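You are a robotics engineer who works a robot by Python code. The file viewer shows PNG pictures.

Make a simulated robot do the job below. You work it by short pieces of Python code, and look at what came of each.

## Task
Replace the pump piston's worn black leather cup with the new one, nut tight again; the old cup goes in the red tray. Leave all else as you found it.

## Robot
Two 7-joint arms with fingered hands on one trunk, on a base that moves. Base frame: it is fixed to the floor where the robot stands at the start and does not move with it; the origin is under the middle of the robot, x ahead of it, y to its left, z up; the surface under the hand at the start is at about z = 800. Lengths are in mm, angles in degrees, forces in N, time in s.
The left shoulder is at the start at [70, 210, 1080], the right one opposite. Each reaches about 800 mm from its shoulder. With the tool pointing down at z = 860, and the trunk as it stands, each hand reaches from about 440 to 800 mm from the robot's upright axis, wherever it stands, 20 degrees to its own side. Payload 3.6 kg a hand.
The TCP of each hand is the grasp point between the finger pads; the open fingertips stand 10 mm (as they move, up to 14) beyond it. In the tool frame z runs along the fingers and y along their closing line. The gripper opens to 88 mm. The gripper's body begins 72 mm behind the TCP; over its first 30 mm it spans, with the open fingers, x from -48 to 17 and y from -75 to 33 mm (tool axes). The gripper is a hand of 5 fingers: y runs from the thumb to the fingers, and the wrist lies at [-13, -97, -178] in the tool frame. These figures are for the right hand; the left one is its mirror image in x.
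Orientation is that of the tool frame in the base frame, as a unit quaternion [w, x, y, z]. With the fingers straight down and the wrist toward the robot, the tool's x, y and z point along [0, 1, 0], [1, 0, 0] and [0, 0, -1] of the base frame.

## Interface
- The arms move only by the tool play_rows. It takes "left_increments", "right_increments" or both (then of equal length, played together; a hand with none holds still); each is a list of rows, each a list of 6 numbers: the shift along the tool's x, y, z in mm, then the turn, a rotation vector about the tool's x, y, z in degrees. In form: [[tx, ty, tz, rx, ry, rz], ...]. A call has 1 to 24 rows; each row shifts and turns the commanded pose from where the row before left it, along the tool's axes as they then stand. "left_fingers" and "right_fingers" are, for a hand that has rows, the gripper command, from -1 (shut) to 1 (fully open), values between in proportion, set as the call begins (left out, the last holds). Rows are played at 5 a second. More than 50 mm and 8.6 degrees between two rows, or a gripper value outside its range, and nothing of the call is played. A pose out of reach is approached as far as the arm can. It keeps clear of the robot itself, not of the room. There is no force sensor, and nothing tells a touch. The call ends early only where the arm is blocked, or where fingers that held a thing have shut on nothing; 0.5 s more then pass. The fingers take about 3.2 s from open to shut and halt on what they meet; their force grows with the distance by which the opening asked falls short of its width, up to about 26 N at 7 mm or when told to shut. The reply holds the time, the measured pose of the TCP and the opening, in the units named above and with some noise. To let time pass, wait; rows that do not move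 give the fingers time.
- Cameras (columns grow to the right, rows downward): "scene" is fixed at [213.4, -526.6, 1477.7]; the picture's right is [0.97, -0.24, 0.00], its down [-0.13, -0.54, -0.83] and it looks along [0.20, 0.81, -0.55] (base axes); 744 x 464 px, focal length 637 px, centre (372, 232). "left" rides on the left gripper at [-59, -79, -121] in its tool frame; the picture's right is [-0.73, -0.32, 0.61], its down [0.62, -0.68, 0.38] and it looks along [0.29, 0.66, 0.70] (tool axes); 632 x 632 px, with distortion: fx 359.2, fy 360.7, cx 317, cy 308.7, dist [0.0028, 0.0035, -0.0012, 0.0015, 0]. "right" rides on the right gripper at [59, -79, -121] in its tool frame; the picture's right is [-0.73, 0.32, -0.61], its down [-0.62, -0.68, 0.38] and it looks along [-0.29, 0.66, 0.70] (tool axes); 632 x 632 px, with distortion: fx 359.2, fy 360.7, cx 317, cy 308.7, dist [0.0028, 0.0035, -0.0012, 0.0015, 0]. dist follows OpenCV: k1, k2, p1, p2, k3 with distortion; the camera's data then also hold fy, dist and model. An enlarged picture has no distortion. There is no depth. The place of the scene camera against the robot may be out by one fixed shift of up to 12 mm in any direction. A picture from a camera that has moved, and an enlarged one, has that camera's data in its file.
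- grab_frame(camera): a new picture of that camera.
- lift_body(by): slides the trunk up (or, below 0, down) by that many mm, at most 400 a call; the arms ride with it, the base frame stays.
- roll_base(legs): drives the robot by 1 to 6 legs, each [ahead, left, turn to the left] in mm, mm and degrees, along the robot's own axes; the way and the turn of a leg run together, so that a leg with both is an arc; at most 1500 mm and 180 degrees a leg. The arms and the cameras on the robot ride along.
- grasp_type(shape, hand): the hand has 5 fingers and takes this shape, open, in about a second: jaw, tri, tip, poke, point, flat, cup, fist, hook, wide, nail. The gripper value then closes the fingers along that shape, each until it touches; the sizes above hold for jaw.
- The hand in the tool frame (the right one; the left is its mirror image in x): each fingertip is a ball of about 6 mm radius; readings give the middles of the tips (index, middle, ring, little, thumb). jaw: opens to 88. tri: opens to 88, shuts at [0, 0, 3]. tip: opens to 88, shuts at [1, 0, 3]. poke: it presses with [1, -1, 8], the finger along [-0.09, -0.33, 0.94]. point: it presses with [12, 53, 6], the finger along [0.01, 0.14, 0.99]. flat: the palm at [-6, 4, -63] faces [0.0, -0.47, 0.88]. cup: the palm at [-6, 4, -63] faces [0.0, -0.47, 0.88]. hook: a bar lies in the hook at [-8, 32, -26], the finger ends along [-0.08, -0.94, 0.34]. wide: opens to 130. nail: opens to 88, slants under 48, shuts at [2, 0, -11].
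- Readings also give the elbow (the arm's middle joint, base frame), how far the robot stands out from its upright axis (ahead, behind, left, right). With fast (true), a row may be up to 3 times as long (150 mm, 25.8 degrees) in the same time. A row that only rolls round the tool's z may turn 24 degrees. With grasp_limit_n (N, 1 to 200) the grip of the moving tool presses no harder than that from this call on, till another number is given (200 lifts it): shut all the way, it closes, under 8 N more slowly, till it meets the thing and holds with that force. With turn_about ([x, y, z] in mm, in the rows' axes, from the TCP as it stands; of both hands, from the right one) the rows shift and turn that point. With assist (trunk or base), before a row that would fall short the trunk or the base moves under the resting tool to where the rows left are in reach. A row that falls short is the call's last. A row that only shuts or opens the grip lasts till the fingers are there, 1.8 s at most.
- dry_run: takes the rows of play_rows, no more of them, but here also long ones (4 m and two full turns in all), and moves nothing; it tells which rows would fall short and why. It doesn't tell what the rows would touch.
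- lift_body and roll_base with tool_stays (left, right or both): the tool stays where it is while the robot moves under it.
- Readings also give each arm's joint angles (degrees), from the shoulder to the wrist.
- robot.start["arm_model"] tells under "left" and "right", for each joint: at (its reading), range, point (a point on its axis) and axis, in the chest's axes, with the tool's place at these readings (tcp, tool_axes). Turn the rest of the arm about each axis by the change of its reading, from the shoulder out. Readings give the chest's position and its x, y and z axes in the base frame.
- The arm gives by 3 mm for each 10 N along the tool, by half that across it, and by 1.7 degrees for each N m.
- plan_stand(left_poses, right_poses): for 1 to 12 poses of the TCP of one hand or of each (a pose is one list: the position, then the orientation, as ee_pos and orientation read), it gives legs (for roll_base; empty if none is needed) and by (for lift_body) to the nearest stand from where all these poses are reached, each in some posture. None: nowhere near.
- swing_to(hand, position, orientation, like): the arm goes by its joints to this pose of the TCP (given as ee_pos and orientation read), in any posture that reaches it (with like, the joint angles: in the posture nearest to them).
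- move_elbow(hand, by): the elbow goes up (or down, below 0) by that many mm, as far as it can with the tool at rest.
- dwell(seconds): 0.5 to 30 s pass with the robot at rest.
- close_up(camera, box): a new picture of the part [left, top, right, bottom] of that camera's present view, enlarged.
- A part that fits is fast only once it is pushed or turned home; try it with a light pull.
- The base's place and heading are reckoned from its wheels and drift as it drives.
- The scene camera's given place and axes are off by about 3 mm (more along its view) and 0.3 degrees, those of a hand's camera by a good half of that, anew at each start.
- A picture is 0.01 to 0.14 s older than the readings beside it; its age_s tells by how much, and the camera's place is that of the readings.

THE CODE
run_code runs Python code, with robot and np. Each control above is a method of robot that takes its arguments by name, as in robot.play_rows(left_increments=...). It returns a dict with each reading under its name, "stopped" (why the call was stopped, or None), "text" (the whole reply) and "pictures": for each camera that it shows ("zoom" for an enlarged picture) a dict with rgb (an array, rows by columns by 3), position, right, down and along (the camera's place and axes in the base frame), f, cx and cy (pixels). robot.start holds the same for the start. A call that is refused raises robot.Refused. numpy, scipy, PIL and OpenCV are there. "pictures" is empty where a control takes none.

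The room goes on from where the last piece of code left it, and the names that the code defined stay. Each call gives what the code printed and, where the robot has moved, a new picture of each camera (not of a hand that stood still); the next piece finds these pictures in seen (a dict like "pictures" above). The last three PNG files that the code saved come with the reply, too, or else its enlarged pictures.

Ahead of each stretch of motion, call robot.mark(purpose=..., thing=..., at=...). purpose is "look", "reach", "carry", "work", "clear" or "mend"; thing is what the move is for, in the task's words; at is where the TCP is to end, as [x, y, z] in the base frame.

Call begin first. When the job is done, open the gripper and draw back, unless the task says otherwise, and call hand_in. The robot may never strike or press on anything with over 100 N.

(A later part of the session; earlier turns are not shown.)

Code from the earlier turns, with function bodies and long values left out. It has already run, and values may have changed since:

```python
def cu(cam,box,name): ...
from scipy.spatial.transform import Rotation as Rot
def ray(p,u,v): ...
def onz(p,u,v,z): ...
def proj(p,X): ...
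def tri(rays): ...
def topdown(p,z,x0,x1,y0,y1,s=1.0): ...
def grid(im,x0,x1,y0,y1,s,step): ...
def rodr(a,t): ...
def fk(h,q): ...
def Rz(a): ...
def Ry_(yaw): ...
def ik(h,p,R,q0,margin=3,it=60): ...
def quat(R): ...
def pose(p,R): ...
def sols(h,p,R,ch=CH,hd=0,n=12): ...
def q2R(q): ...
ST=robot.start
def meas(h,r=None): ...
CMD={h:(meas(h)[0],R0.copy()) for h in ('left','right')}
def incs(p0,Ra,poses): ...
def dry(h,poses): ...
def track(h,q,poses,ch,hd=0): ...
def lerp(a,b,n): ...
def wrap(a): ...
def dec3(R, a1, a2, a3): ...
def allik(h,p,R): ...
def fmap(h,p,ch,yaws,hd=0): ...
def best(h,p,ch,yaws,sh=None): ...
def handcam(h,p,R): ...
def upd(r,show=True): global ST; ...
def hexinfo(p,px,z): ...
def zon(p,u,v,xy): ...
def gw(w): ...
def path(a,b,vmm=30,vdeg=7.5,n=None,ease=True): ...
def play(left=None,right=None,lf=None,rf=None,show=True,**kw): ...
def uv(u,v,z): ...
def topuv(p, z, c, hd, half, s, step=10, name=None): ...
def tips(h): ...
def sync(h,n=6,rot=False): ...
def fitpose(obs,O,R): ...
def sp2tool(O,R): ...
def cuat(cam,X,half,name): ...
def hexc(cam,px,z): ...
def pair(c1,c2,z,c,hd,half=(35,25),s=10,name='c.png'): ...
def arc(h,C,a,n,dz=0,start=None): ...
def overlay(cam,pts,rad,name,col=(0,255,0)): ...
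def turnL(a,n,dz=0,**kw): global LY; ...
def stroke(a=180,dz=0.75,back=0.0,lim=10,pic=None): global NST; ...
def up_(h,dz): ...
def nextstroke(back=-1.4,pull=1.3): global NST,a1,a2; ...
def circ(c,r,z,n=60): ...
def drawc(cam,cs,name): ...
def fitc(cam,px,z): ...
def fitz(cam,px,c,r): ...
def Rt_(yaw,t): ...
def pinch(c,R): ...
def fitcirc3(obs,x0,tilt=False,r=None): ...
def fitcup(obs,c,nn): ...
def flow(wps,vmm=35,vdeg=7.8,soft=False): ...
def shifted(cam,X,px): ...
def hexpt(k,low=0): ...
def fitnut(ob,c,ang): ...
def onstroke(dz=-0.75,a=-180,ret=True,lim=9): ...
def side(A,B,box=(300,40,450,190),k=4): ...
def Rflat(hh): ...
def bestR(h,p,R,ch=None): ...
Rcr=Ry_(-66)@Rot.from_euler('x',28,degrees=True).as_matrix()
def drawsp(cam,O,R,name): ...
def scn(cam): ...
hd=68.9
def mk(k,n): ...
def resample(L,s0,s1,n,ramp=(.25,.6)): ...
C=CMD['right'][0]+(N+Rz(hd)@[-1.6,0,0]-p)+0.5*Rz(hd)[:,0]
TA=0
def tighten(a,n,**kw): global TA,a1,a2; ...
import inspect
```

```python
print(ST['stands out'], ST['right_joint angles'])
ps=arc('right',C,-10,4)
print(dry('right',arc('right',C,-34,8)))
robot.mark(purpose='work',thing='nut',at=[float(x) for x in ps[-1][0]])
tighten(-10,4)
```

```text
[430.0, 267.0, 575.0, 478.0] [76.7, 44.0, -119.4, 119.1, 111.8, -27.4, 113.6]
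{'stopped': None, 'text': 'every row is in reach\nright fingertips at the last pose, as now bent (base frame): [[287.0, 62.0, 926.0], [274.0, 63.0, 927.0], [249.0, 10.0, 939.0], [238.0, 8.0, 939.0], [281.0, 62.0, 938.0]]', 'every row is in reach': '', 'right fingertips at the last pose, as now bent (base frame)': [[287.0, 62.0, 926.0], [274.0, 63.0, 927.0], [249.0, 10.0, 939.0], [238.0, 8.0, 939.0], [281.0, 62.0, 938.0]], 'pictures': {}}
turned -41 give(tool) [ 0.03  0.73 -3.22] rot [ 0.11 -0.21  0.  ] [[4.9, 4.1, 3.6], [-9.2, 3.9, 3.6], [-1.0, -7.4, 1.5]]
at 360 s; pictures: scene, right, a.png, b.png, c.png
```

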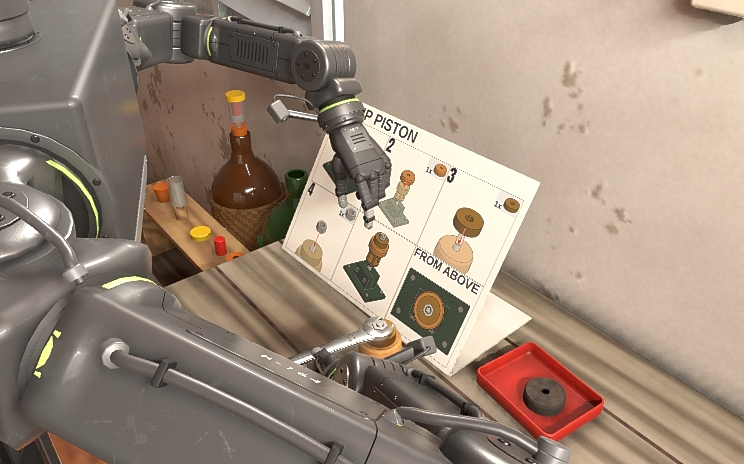

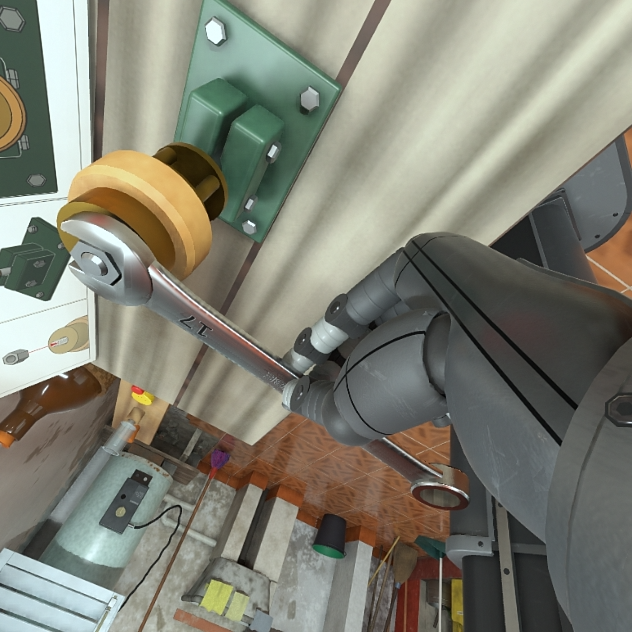

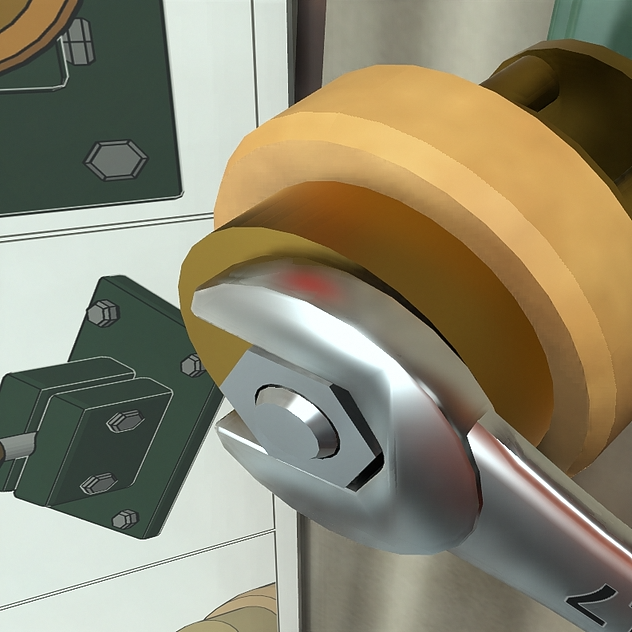

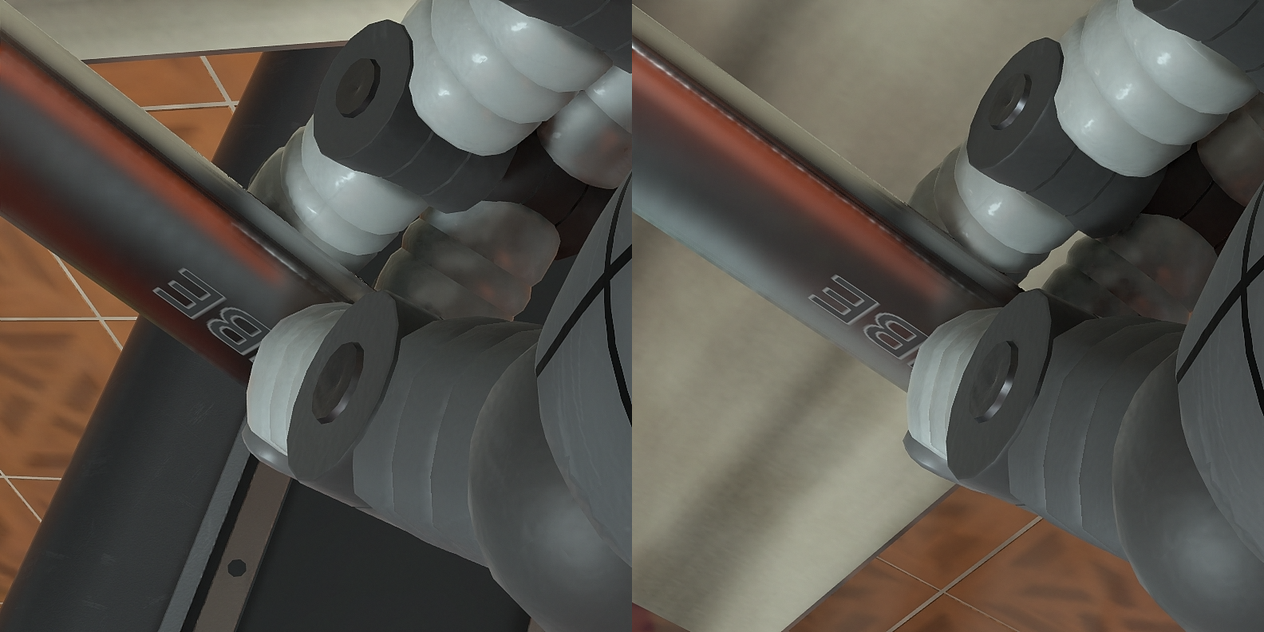

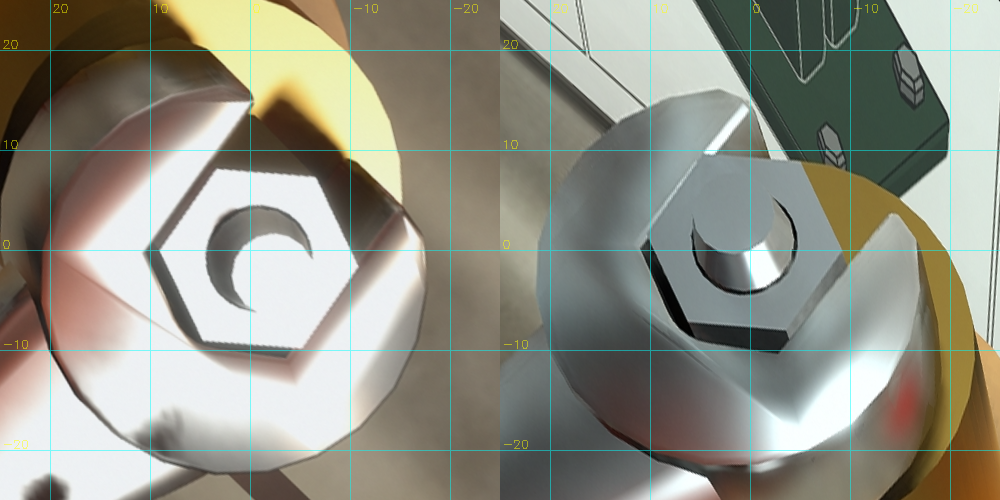

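```python
ps=arc('right',C,-8,4)
robot.mark(purpose='work',thing='nut',at=[float(x) for x in ps[-1][0]])
tighten(-8,4)
```

```text
turned -49 give(tool) [-0.66  0.37 -3.52] rot [-0.08  0.29 -0.15] [[4.9, 4.1, 3.6], [-9.2, 3.9, 3.6], [-1.0, -7.4, 1.5]]
at 361 s; pictures: scene, right, a.png, b.png, c.png
```

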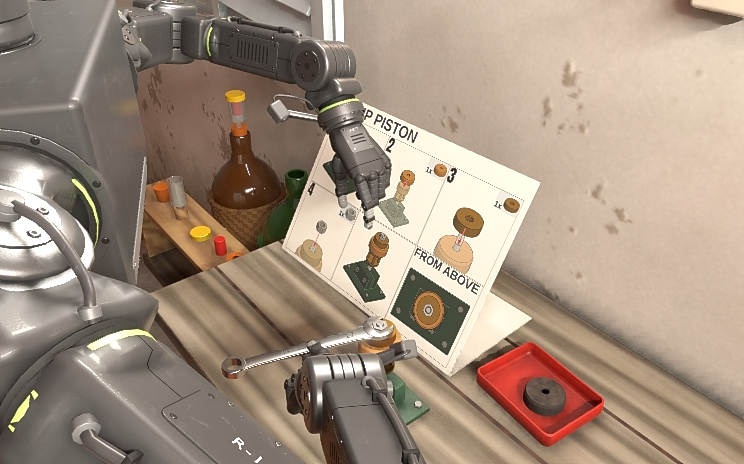

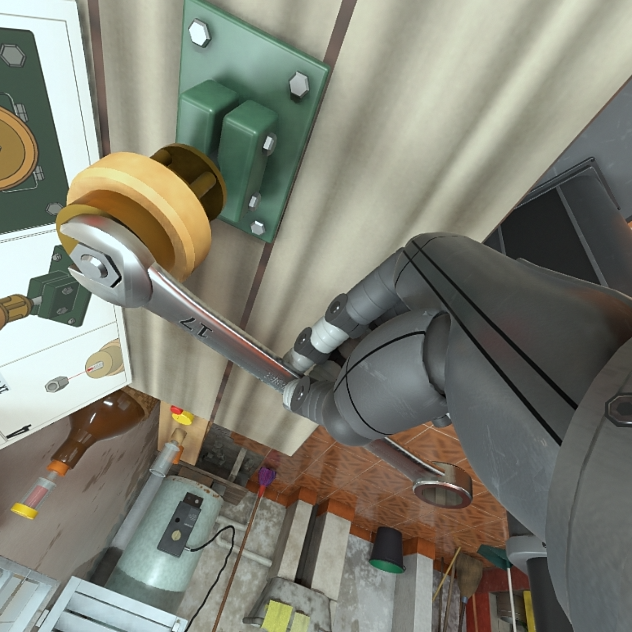

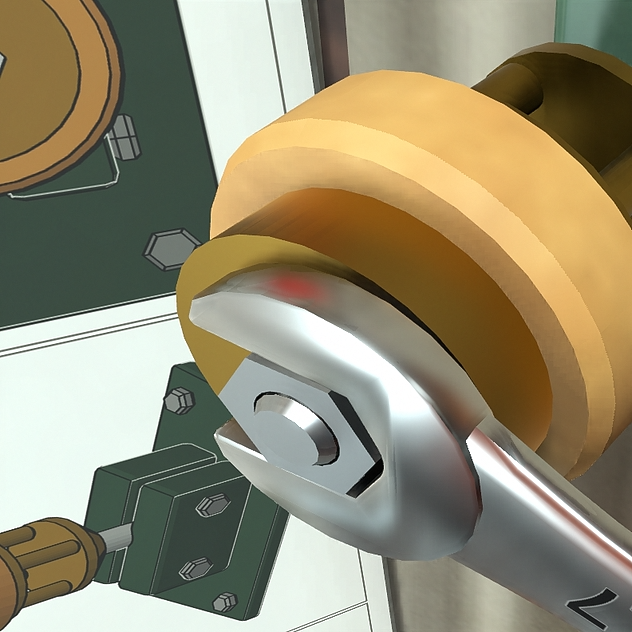

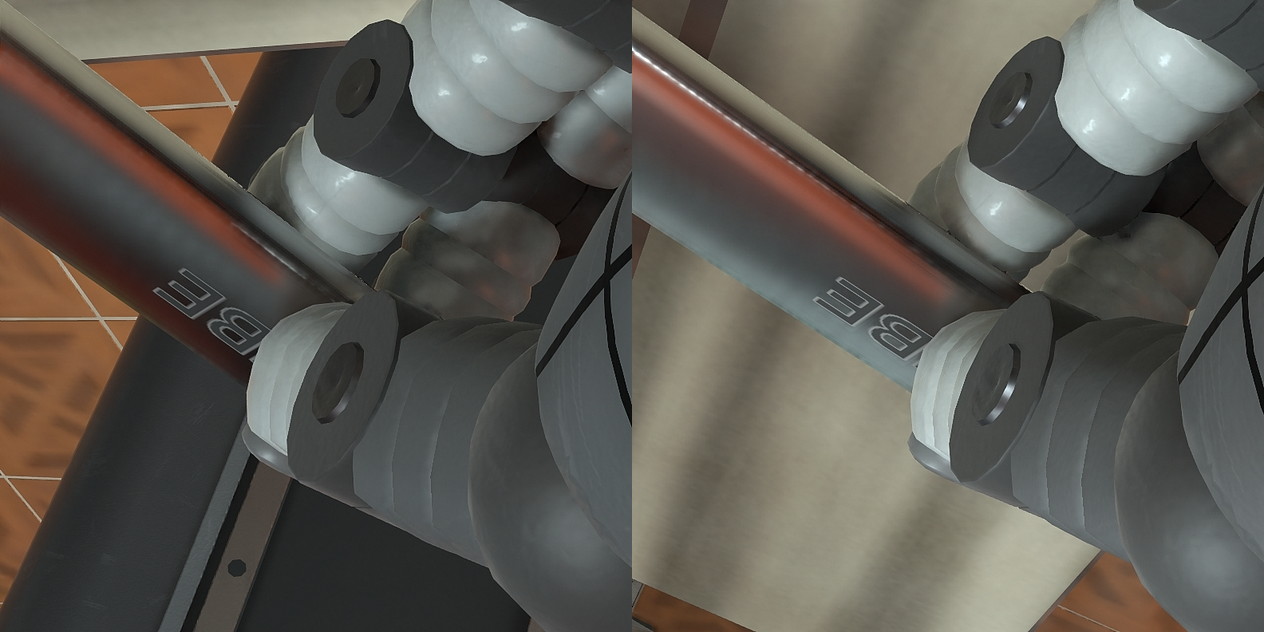

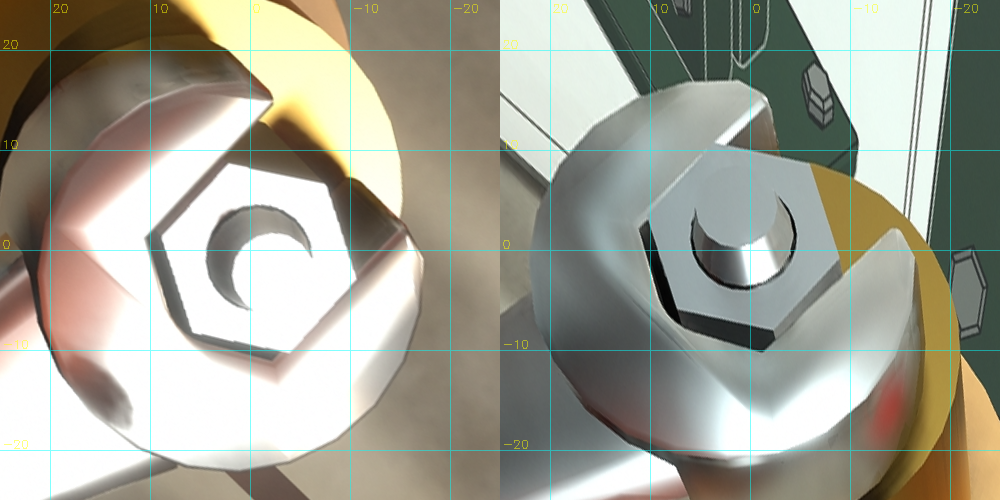

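```python
ps=arc('right',C,-10,4)
print(dry('right',ps)['text'][:60], ST['right_joint angles'])
robot.mark(purpose='work',thing='nut',at=[float(x) for x in ps[-1][0]])
tighten(-10,4)
print(ST['right_joint angles'],ST['right_elbow'])
```

```text
every row is in reach
right fingertips at the last pose, as  [61.9, 47.0, -108.8, 129.0, 56.6, -25.8, 172.0]
turned -59 give(tool) [ 0.37  0.68 -3.99] rot [-0.01  0.12  0.29] [[4.9, 4.1, 3.6], [-9.2, 3.9, 3.6], [-1.0, -7.4, 1.5]]
[25.3, 44.8, -74.1, 132.4, 43.3, -45.5, 172.0] [178.7, -406.9, 1048.1]
at 362 s; pictures: scene, right, a.png, b.png, c.png
```

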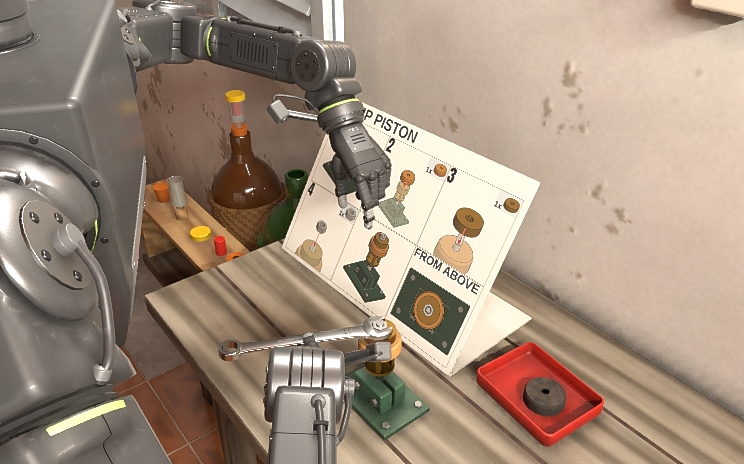

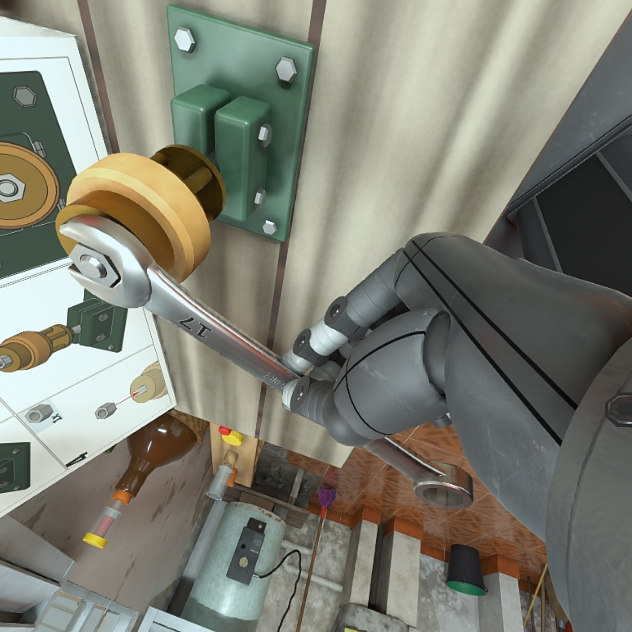

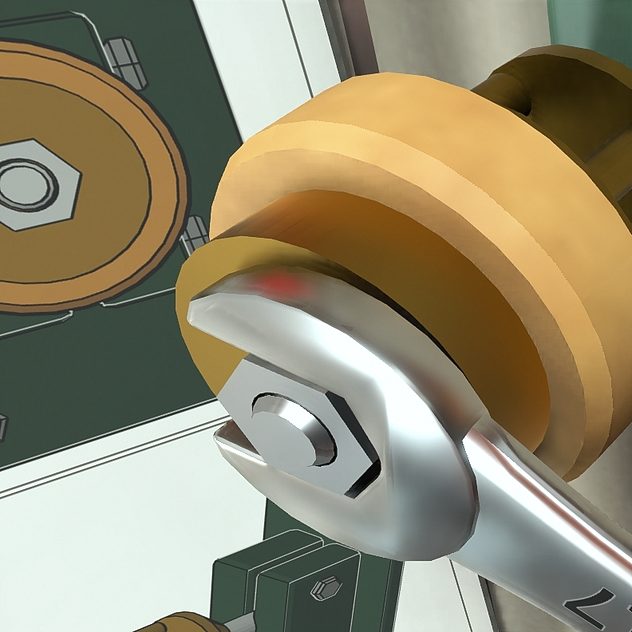

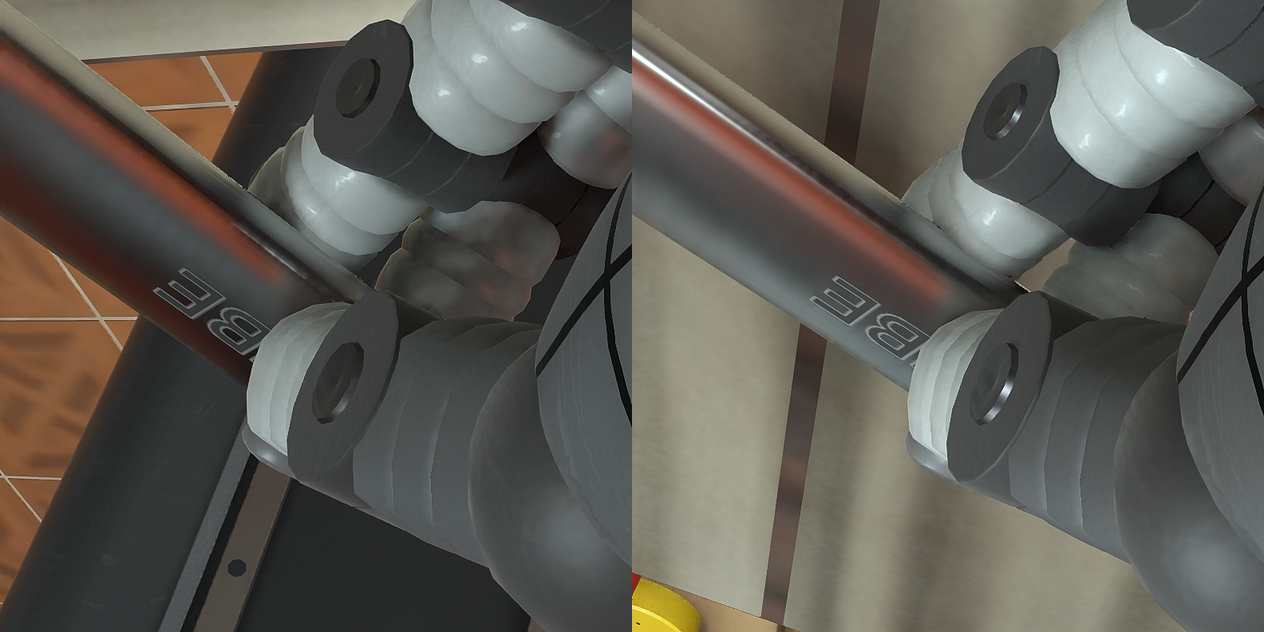

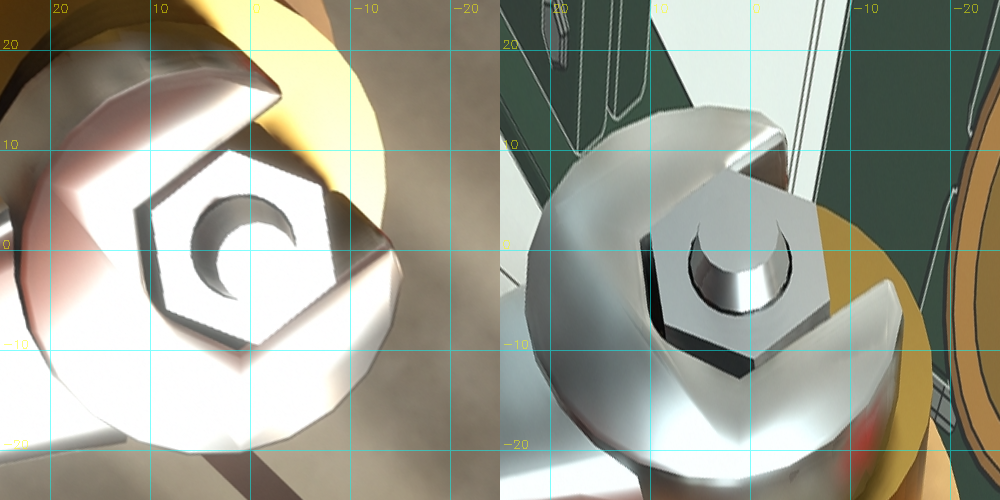

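```python
for a in (-8,-14,-20,-30):
    print(a, dry('right',arc('right',C,a,max(3,int(abs(a)/2.5))))['text'][:600])
am=robot.start['arm_model']['right']
print([ (j['range']) for j in am['joints']] if 'joints' in am else am)
print(ST['chest position'], ST['trunk travel left (down, up)'], meas('left')[0])
```

```text
-8 every row is in reach
right fingertips at the last pose, as now bent (base frame): [[287.0, 65.0, 926.0], [272.0, 67.0, 927.0], [247.0, 14.0, 939.0], [237.0, 13.0, 939.0], [280.0, 64.0, 938.0]]
-14 every row is in reach
right fingertips at the last pose, as now bent (base frame): [[289.0, 73.0, 926.0], [274.0, 77.0, 926.0], [244.0, 27.0, 939.0], [233.0, 27.0, 939.0], [282.0, 74.0, 938.0]]
-20 every row is in reach
right fingertips at the last pose, as now bent (base frame): [[291.0, 82.0, 926.0], [277.0, 88.0, 927.0], [242.0, 41.0, 939.0], [231.0, 41.0, 940.0], [284.0, 83.0, 939.0]]
-30 every row is in reach
right fingertips at the last pose, as now bent (base frame): [[298.0, 96.0, 926.0], [285.0, 103.0, 927.0], [242.0, 63.0, 939.0], [232.0, 66.0, 940.0], [291.0, 98.0, 939.0]]
{'at': [118.81, 51.57, -97.17, 120.01, 78.59, -80.89, 69.75], 'range': [[-66.0, 170.0], [-23.0, 147.0], [-147.0, 147.0], [2.0, 144.0], [-164.0, 164.0], [-81.0, 81.0], [-172.0, 172.0]], 'point': [[67.6, -142.8, 0.2], [67.6, -210.7, 0.2], [117.7, -282.8, 27.8], [256.1, -433.1, 100.1], [315.0, -357.6, 119.1], [388.1, -174.3, 135.1], [421.4, -174.3, 91.3]], 'axis': [[0.0, -1.0, -0.0004], [0.4838, 0.0004, -0.8752], [0.544, -0.7834, 0.3004], [-0.3944, 0.0772, 0.9157], [0.3692, 0.9258, 0.0809], [0.7469, -0.3474, 0.567], [0.6045, -0.0005, -0.7966]], 'slides': [False, False, False, False, False, False, False], 'tcp': [485.6, -161.7, -42.3], 'tool_axes': [[0.0014, 1.0, 0.0005], [1.0, -0.0014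, 0.0034], [0.0034, 0.0005, -1.0]]}
[1.6, -1.5, 1256.0] [-792.0, 148.0] [ 374.5  203.5 1010.5]
at 362 s; pictures: scene
```

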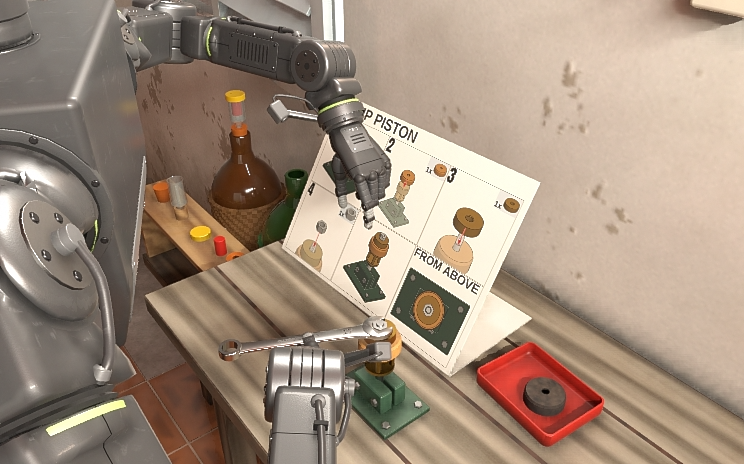

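```python
ps=arc('right',C,-12,5)
robot.mark(purpose='work',thing='nut',at=[float(x) for x in ps[-1][0]])
tighten(-12,5)
print(ST['right_joint angles'],ST['right_elbow'])
```

```text
turned -71 give(tool) [-0.45 -1.11 -5.41] rot [-0.11  0.05  0.39] [[4.9, 4.1, 3.6], [-9.2, 3.9, 3.6], [-1.0, -7.4, 1.5]]
[1.1, 32.2, -55.9, 134.4, 26.5, -58.4, 172.3] [94.4, -356.4, 985.4]
at 364 s; pictures: scene, right, a.png, b.png, c.png
```

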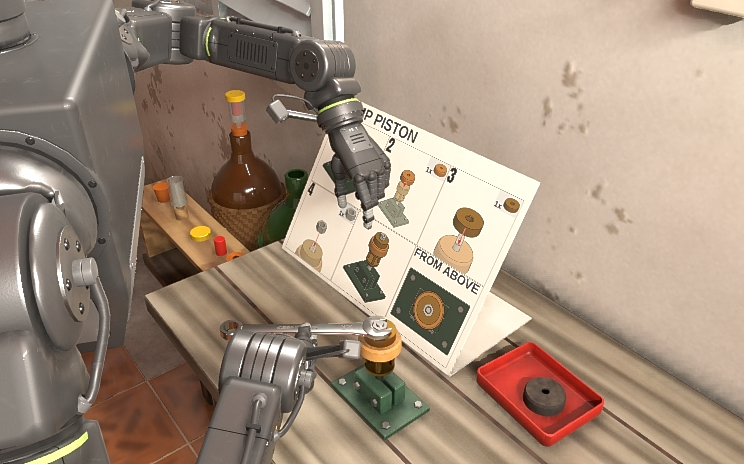

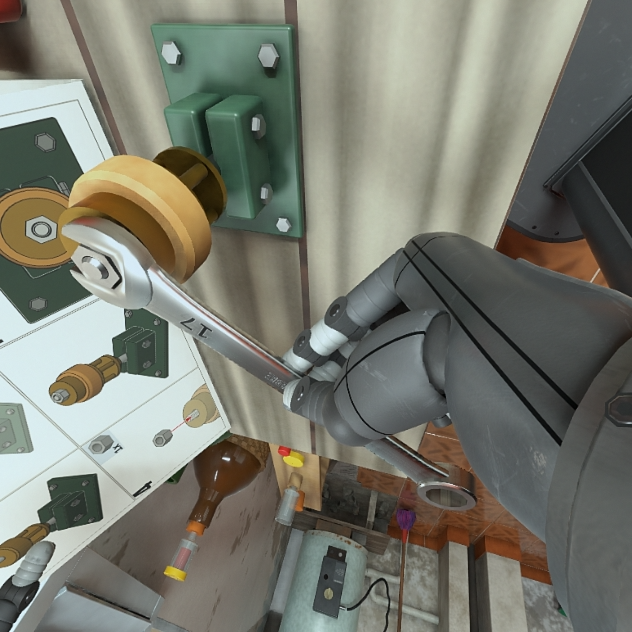

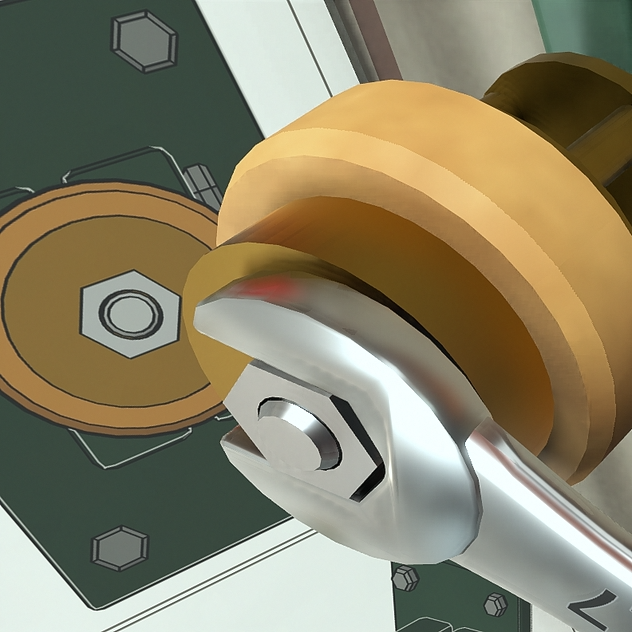

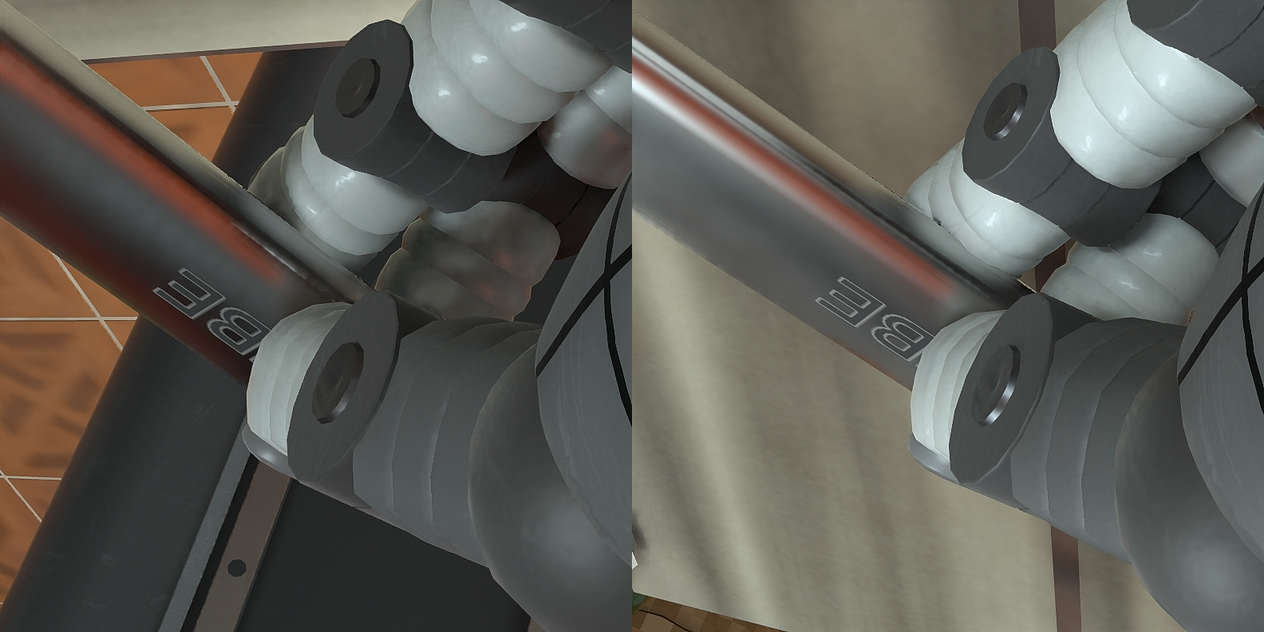

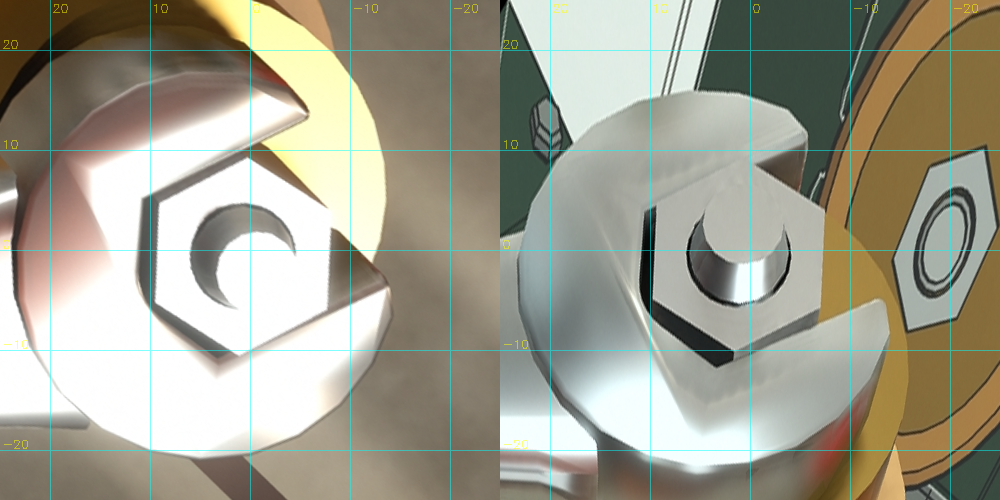

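```python
ps=arc('right',C,-10,5)
print(dry('right',ps)['text'][:60])
robot.mark(purpose='work',thing='nut',at=[float(x) for x in ps[-1][0]])
tighten(-10,5)
print(ST['right_joint angles'],ST['right_elbow'])
```

```text
every row is in reach
right fingertips at the last pose, as 
turned -81 give(tool) [ 0.02  0.54 -6.17] rot [0.13 0.07 0.23] [[8.9, 2.7, 3.8], [-7.3, 3.6, 3.3], [-1.0, -7.4, 1.5]]
[-11.0, 20.8, -50.5, 133.9, 12.0, -62.5, 172.5] [29.9, -300.4, 963.6]
at 366 s; pictures: scene, right, a.png, b.png, c.png
```

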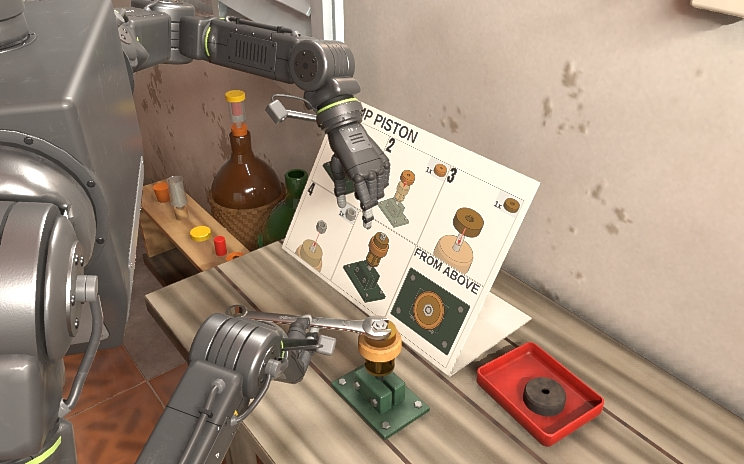

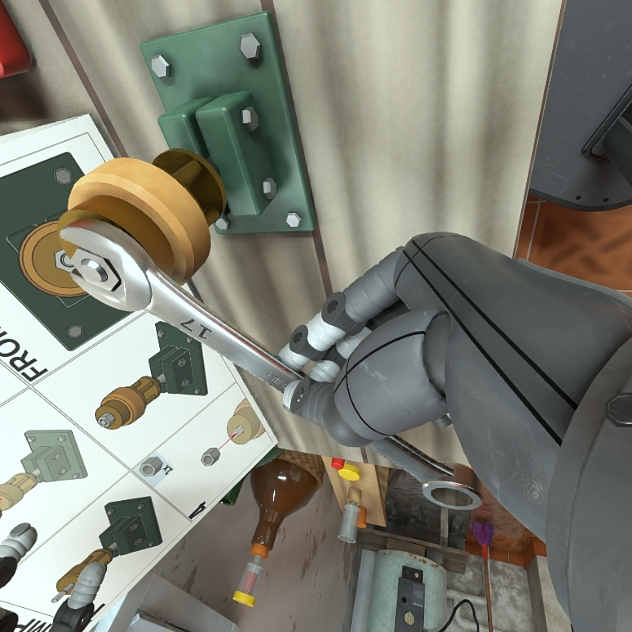

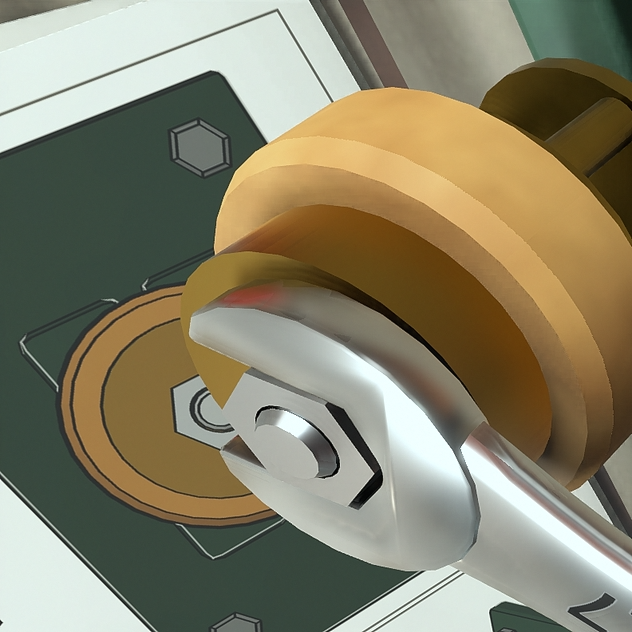

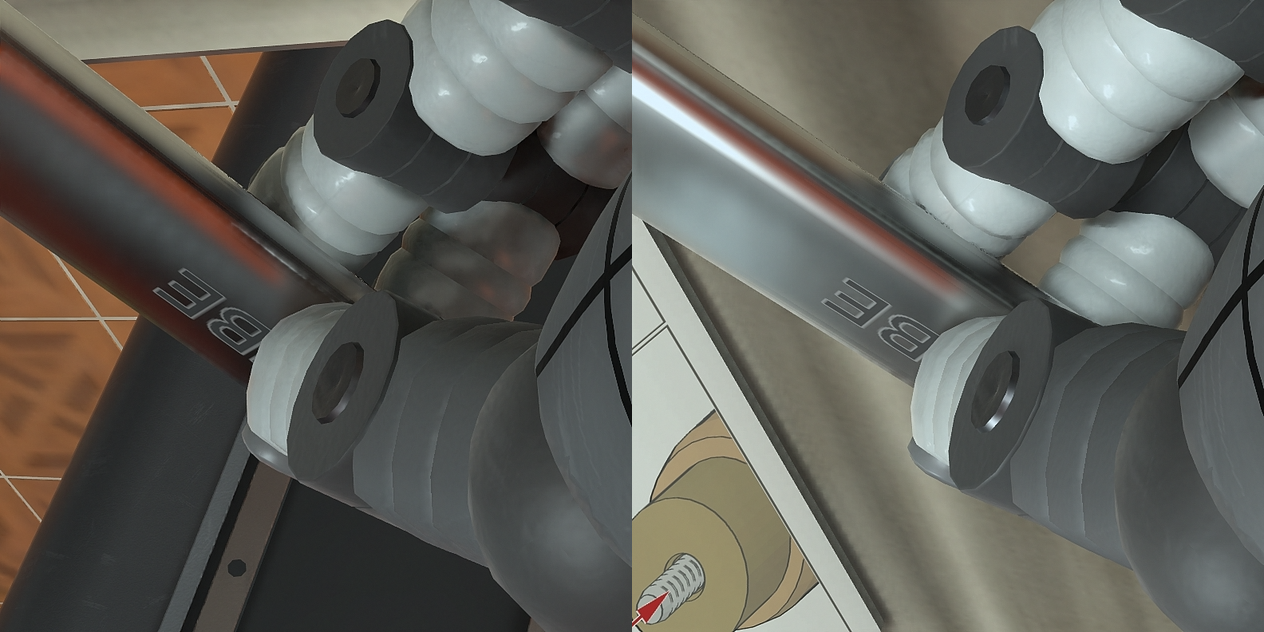

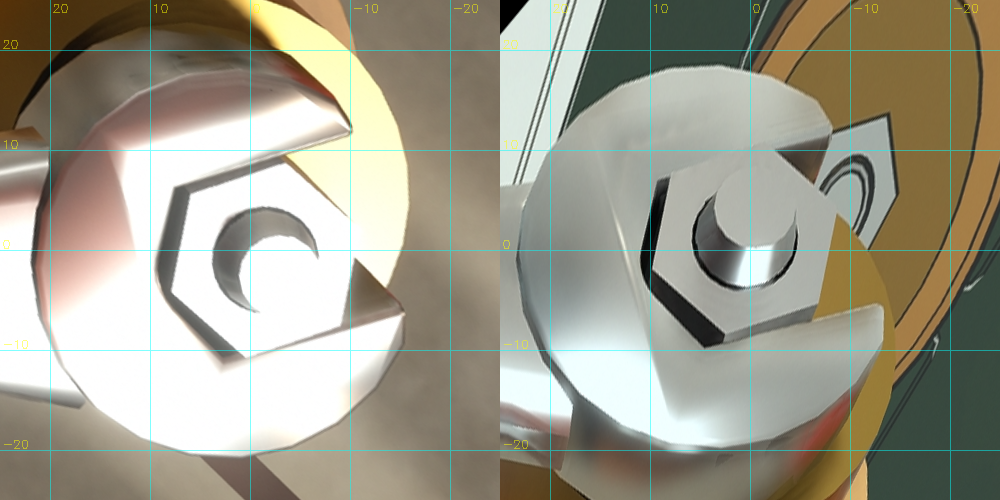

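```python
import types
g=globals()
out=[]
for k,v in list(g.items()):
    if k.startswith('_') or k in ('robot','np','g','out'): continue
    if isinstance(v,(int,float,np.floating)): out.append(f'{k}={float(v):.1f}')
    elif isinstance(v,types.FunctionType): out.append(k+'()')
    elif isinstance(v,list): out.append(f'{k}[{len(v)}]')
    else: out.append(k)
print(' '.join(out))
import os,time
fs=sorted([f for f in os.listdir('.') if f.endswith('.png')],key=os.path.getmtime)
print(os.getcwd(),[(f,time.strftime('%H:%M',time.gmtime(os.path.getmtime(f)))) for f in fs], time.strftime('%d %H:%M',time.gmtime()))
```

```text
seen Image k=1.0 v cu() z1 z2 z3 s1 s2 s3 cv2 Rot ray() onz() proj() tri() P0 nutS cupR spR t1 t2 t3 cupS X e=0.6 topdown() grid() n hexpx[6] z=938.5 H c least_squares() AM rodr() MD fk() R0 Rz() Ry_() ik() h=212.0 quat() pose() time CH rng sols() t=1.0 dz=-0.2 dx=-60.0 s=0.7 yaw=180.0 q2R() ST meas() CMD incs() dry() N sgn=1.0 ys[16] r track() lerp() y0=-70.0 dy=0.0 ch o q a=-30.0 b=1.0 Z wrap() dec3() SW TAB pt ax q4 W allik() fmap() yaws rows[5] best() U V px d y=-40.0 LW handcam() D qa Q mg E qb P R pts upd() L1 nutL spL spL2 hexL[5] cS cL Nn hexinfo() zon() nm gw() path() play() uv() SG pp[8] sp2 sp3 topuv() rs[2] A g1 g2 tips() sync() SP_PICK g3 M dx_ Rs0 O0 ring p17 pE SM fitpose() R1 obs[11] O PchipInterpolator p Rt SPt sp2tool() flow() B hd=68.9 pre p0 Rc mid cuat() a1 a2 R2 a3 a4 a5 ob[19] hexR[5] HR hexL1[5] cL1 HL hexc() J O2 tg pair() C arc() R3 b1 L3 b2 top pl[17] RW overlay() T cl[7] cr[7] tl tr dl dr i=2.0 NL Xn LY=-113.0 turnL() NST stroke() up_() RB[4] ref nextstroke() NUT_OFF P_ cz=1135.0 L4 R4 circ() drawc() S fitc() pc fitz() pl_ PG PB[4] PL_ON L5 R5 c1 c2 Bq PS plate_down CG CB[4] CUP_ON R6 TC TR NC co po Ro oc nc want L7 R7 cA cB Rt_()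 CU chs bestR() BO pinch() Rp PLc fitcirc3() x xx c0 w[3] ss nn fitcup() n_ low=815.2 x0 Hc pr[14] p1 PC R1_ shifted() H0 cl_ cr_ cs_ hexpt() fitnut() cn Rn St Cn dd onstroke() nn_ side() a1b L8 R8 Rflat() hh=60.0 ph=32.0 RG HD TK Rcr nutFT Xr Ti Tt LB[4] hs[21] al=90.0 Rg Rh drawsp() G RT R9 cs2 ob2[7] R2_ cr2 cl2 cam q1 q2 d1 d2 L9 b3 b4 dsc Ns Nsc scn() p_ R_ Oo Rs[9] m ang=45.0 Rm tt mk() tot=208.0 full[213] resample() off E0 TA=-81.0 LBX[4] n0 rs0 tighten() inspect dis ps[5] am types
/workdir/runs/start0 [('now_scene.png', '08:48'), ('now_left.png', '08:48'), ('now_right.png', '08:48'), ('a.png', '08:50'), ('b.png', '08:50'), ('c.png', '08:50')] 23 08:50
at 366 s; pictures: none, as the robot has not moved
```

```python
for k in ['R1','R2','R3','R4','L3','tg','O2','J','pre','p0','Rc','mid','b1','b2','a3','a4','a5','NST','NL','ref']:
    v=g[k]
    if isinstance(v,dict):
        if 'rgb' in v: print(k,'pic',np.round(v['position'],0),np.round(v['along'],2),np.round(v['right'],2))
        else: print(k,list(v.keys())[:8])
    else: print(k,v)
```

```text
R1 pic [ 493. -137.  944.] [ 0.   -0.72 -0.7 ] [-0.53 -0.59  0.61]
R2 pic [ 274.    8. 1057.] [ 0.59 -0.45 -0.67] [ 0.13 -0.77  0.63]
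R3 pic [ 326.  -34. 1041.] [ 0.74  0.33 -0.59] [ 0.66 -0.19  0.72]
R4 pic [ 317. -169. 1086.] [ 0.54  0.48 -0.69] [ 0.8  -0.02  0.61]
L3 pic [ 285.  249. 1130.] [ 0.5  -0.52 -0.7 ] [-0.79  0.05 -0.61]
tg (array([314.16, -54.92, 932.25]), array([[ 0.6 ,  0.04, -0.8 ],
       [ 0.8 , -0.06,  0.59],
       [-0.02, -1.  , -0.07]]))
O2 [477.26 -92.96 837.5 ]
J [[375.46  29.08 952.12]
 [374.28  10.88 950.24]
 [356.87  11.29 950.61]
 [357.2   29.66 952.93]]
pre (array([313.79, -69.94, 930.64]), array([[ 0.59,  0.02, -0.81],
       [ 0.81, -0.08,  0.58],
       [-0.06, -1.  , -0.07]]))
p0 [314.16 -54.92 932.25]
Rc [[ 0.6   0.04 -0.8 ]
 [ 0.8  -0.06  0.59]
 [-0.02 -1.   -0.07]]
mid (array([375.97, -82.1 , 928.75]), array([[ 0.8 , -0.59, -0.06],
       [ 0.32,  0.35,  0.88],
       [-0.5 , -0.72,  0.48]]))
b1 pic [ 362. -188.  860.] [0.61 0.71 0.35] [-0.64  0.18  0.75]
b2 pic [ 285. -357.  848.] [0.75 0.59 0.29] [-0.58  0.37  0.73]
a3 pic [ 213. -527. 1478.] [ 0.2   0.81 -0.55] [ 0.97 -0.24  0.  ]
a4 pic [ 274.    8. 1057.] [ 0.59 -0.45 -0.67] [ 0.13 -0.77  0.63]
a5 pic [ 285.  249. 1131.] [ 0.49 -0.52 -0.7 ] [-0.8   0.06 -0.6 ]
NST 9
NL [370.8  53.3 936.7]
ref pic [ 318. -169. 1086.] [ 0.54  0.48 -0.69] [ 0.8  -0.02  0.61]
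at 366 s; pictures: none, as the robot has not moved
```

```python
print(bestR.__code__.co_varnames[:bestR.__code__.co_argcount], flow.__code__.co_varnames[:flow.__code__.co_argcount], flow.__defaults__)
rotX=lambda a: Rot.from_euler('x',a,degrees=True).as_matrix()
print(np.round(Rcr-Ry_(-66)@rotX(28),3))
for th in (20,28,35,42,50,58,65):
    for yw in (-66,-72):
        print(th,yw,bestR('right',uv(335,-402,826),Ry_(yw)@rotX(th)))
pe,Re=arc('right',C,3,1)[-1]
pe=pe-5*Re[:,2]
op=np.array([np.cos(np.radians(-1.6)),np.sin(np.radians(-1.6)),0])
OFF=[lerp(CMD['right'],(pe,Re),0.5),(pe,Re),(pe-op*5,Re),(pe-op*13+[0,0,1],Re),(pe-op*21+[0,0,4],Re),(pe-op*26+[0,0,14],Re),(pe-op*27+[0,-3,28],Re)]
print(OFF[-1][0], dry('right',OFF)['text'][:300])
```

```text
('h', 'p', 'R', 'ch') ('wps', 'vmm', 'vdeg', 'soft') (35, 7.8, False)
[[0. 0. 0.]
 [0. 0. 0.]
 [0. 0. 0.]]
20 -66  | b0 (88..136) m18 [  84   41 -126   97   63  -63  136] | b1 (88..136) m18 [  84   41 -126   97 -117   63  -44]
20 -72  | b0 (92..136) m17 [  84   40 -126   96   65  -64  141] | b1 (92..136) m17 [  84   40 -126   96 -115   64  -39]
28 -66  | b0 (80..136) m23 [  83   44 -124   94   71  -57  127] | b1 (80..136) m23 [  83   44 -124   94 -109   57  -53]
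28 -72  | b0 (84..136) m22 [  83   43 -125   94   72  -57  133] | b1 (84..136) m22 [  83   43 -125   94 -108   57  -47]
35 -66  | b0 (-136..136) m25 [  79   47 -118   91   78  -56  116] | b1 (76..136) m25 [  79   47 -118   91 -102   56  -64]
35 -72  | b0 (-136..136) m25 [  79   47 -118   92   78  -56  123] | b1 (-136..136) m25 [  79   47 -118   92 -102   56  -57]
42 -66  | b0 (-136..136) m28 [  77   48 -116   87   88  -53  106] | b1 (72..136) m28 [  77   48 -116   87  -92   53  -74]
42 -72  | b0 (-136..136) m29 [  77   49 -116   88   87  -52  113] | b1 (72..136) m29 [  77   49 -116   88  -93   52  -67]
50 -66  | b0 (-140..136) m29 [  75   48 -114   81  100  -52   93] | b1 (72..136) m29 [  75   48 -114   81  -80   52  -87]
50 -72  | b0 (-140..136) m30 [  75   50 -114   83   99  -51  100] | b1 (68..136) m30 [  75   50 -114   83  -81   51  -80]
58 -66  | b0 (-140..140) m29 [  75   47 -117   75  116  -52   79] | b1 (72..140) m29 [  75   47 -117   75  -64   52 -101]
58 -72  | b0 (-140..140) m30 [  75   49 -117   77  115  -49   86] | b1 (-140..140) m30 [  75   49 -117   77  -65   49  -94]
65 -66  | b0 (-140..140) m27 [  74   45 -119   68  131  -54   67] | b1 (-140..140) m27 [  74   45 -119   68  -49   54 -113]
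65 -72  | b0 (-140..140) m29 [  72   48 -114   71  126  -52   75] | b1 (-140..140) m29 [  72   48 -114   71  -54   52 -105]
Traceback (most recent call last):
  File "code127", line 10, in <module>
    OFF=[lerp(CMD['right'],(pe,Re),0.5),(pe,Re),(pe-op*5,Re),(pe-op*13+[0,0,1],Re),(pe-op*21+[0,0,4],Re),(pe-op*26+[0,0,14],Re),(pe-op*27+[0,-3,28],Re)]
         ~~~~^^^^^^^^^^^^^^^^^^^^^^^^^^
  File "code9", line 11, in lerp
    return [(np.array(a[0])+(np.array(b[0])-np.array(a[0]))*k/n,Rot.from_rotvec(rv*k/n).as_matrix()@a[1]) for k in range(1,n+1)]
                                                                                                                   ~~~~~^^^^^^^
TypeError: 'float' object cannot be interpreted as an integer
at 366 s; pictures: none, as the robot has not moved
```

```python
OFF=lerp(CMD['right'],(pe,Re),2)+[(pe-op*5,Re),(pe-op*13+[0,0,1],Re),(pe-op*21+[0,0,3],Re),(pe-op*26+[0,0,12],Re),(pe-op*27+[0,-3,26],Re)]
d_=dry('right',OFF)['text']; print(OFF[-1][0], d_[:300])
if d_.startswith('every row'):
    robot.mark(purpose='clear',thing='spanner',at=[float(x) for x in OFF[-1][0]])
    play(right=OFF)
    print(tips('right'))
    f1=cu('right',(40,180,240,380),'a.png'); f2=cu('right',(340,380,520,560),'b.png'); f3=cuat('left',meas('right')[0],120,'c.png')
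```

```text
[254.39  72.68 958.01] every row is in reach
right fingertips at the last pose, as now bent (base frame): [[265.0, 72.0, 953.0], [249.0, 78.0, 953.0], [214.0, 31.0, 965.0], [203.0, 32.0, 966.0], [255.0, 74.0, 965.0]]
t 367.7 stopped None chest [0.6, 1.1, 1255.9] [1.5, -2.9, -0.1]
left [ 374.1  206.8 1009.3] yaw -69.8 w 55.3 err [-0.9  1.8 -0.7] [-0.15  0.21  0.17] q [35.3, 76.2, -44.9, 130.4, 90.7, -56.4, -25.1]
right [255.2  73.9 957.6] yaw -129.3 w 0.0 err [ 0.81  1.22 -0.41] [-0.13 -0.19 -0.02] q [-23.5, 13.8, -43.2, 141.5, 12.6, -70.0, 157.5]
right joints allow a turn about the tool's z of [30.0, -90.0]
[[264.74  73.5  954.46]
 [250.1   79.3  953.32]
 [213.4   32.6  965.08]
 [202.03  33.9  966.24]
 [255.72  76.6  965.44]]
at 368 s; pictures: scene, right, a.png, b.png, c.png
```

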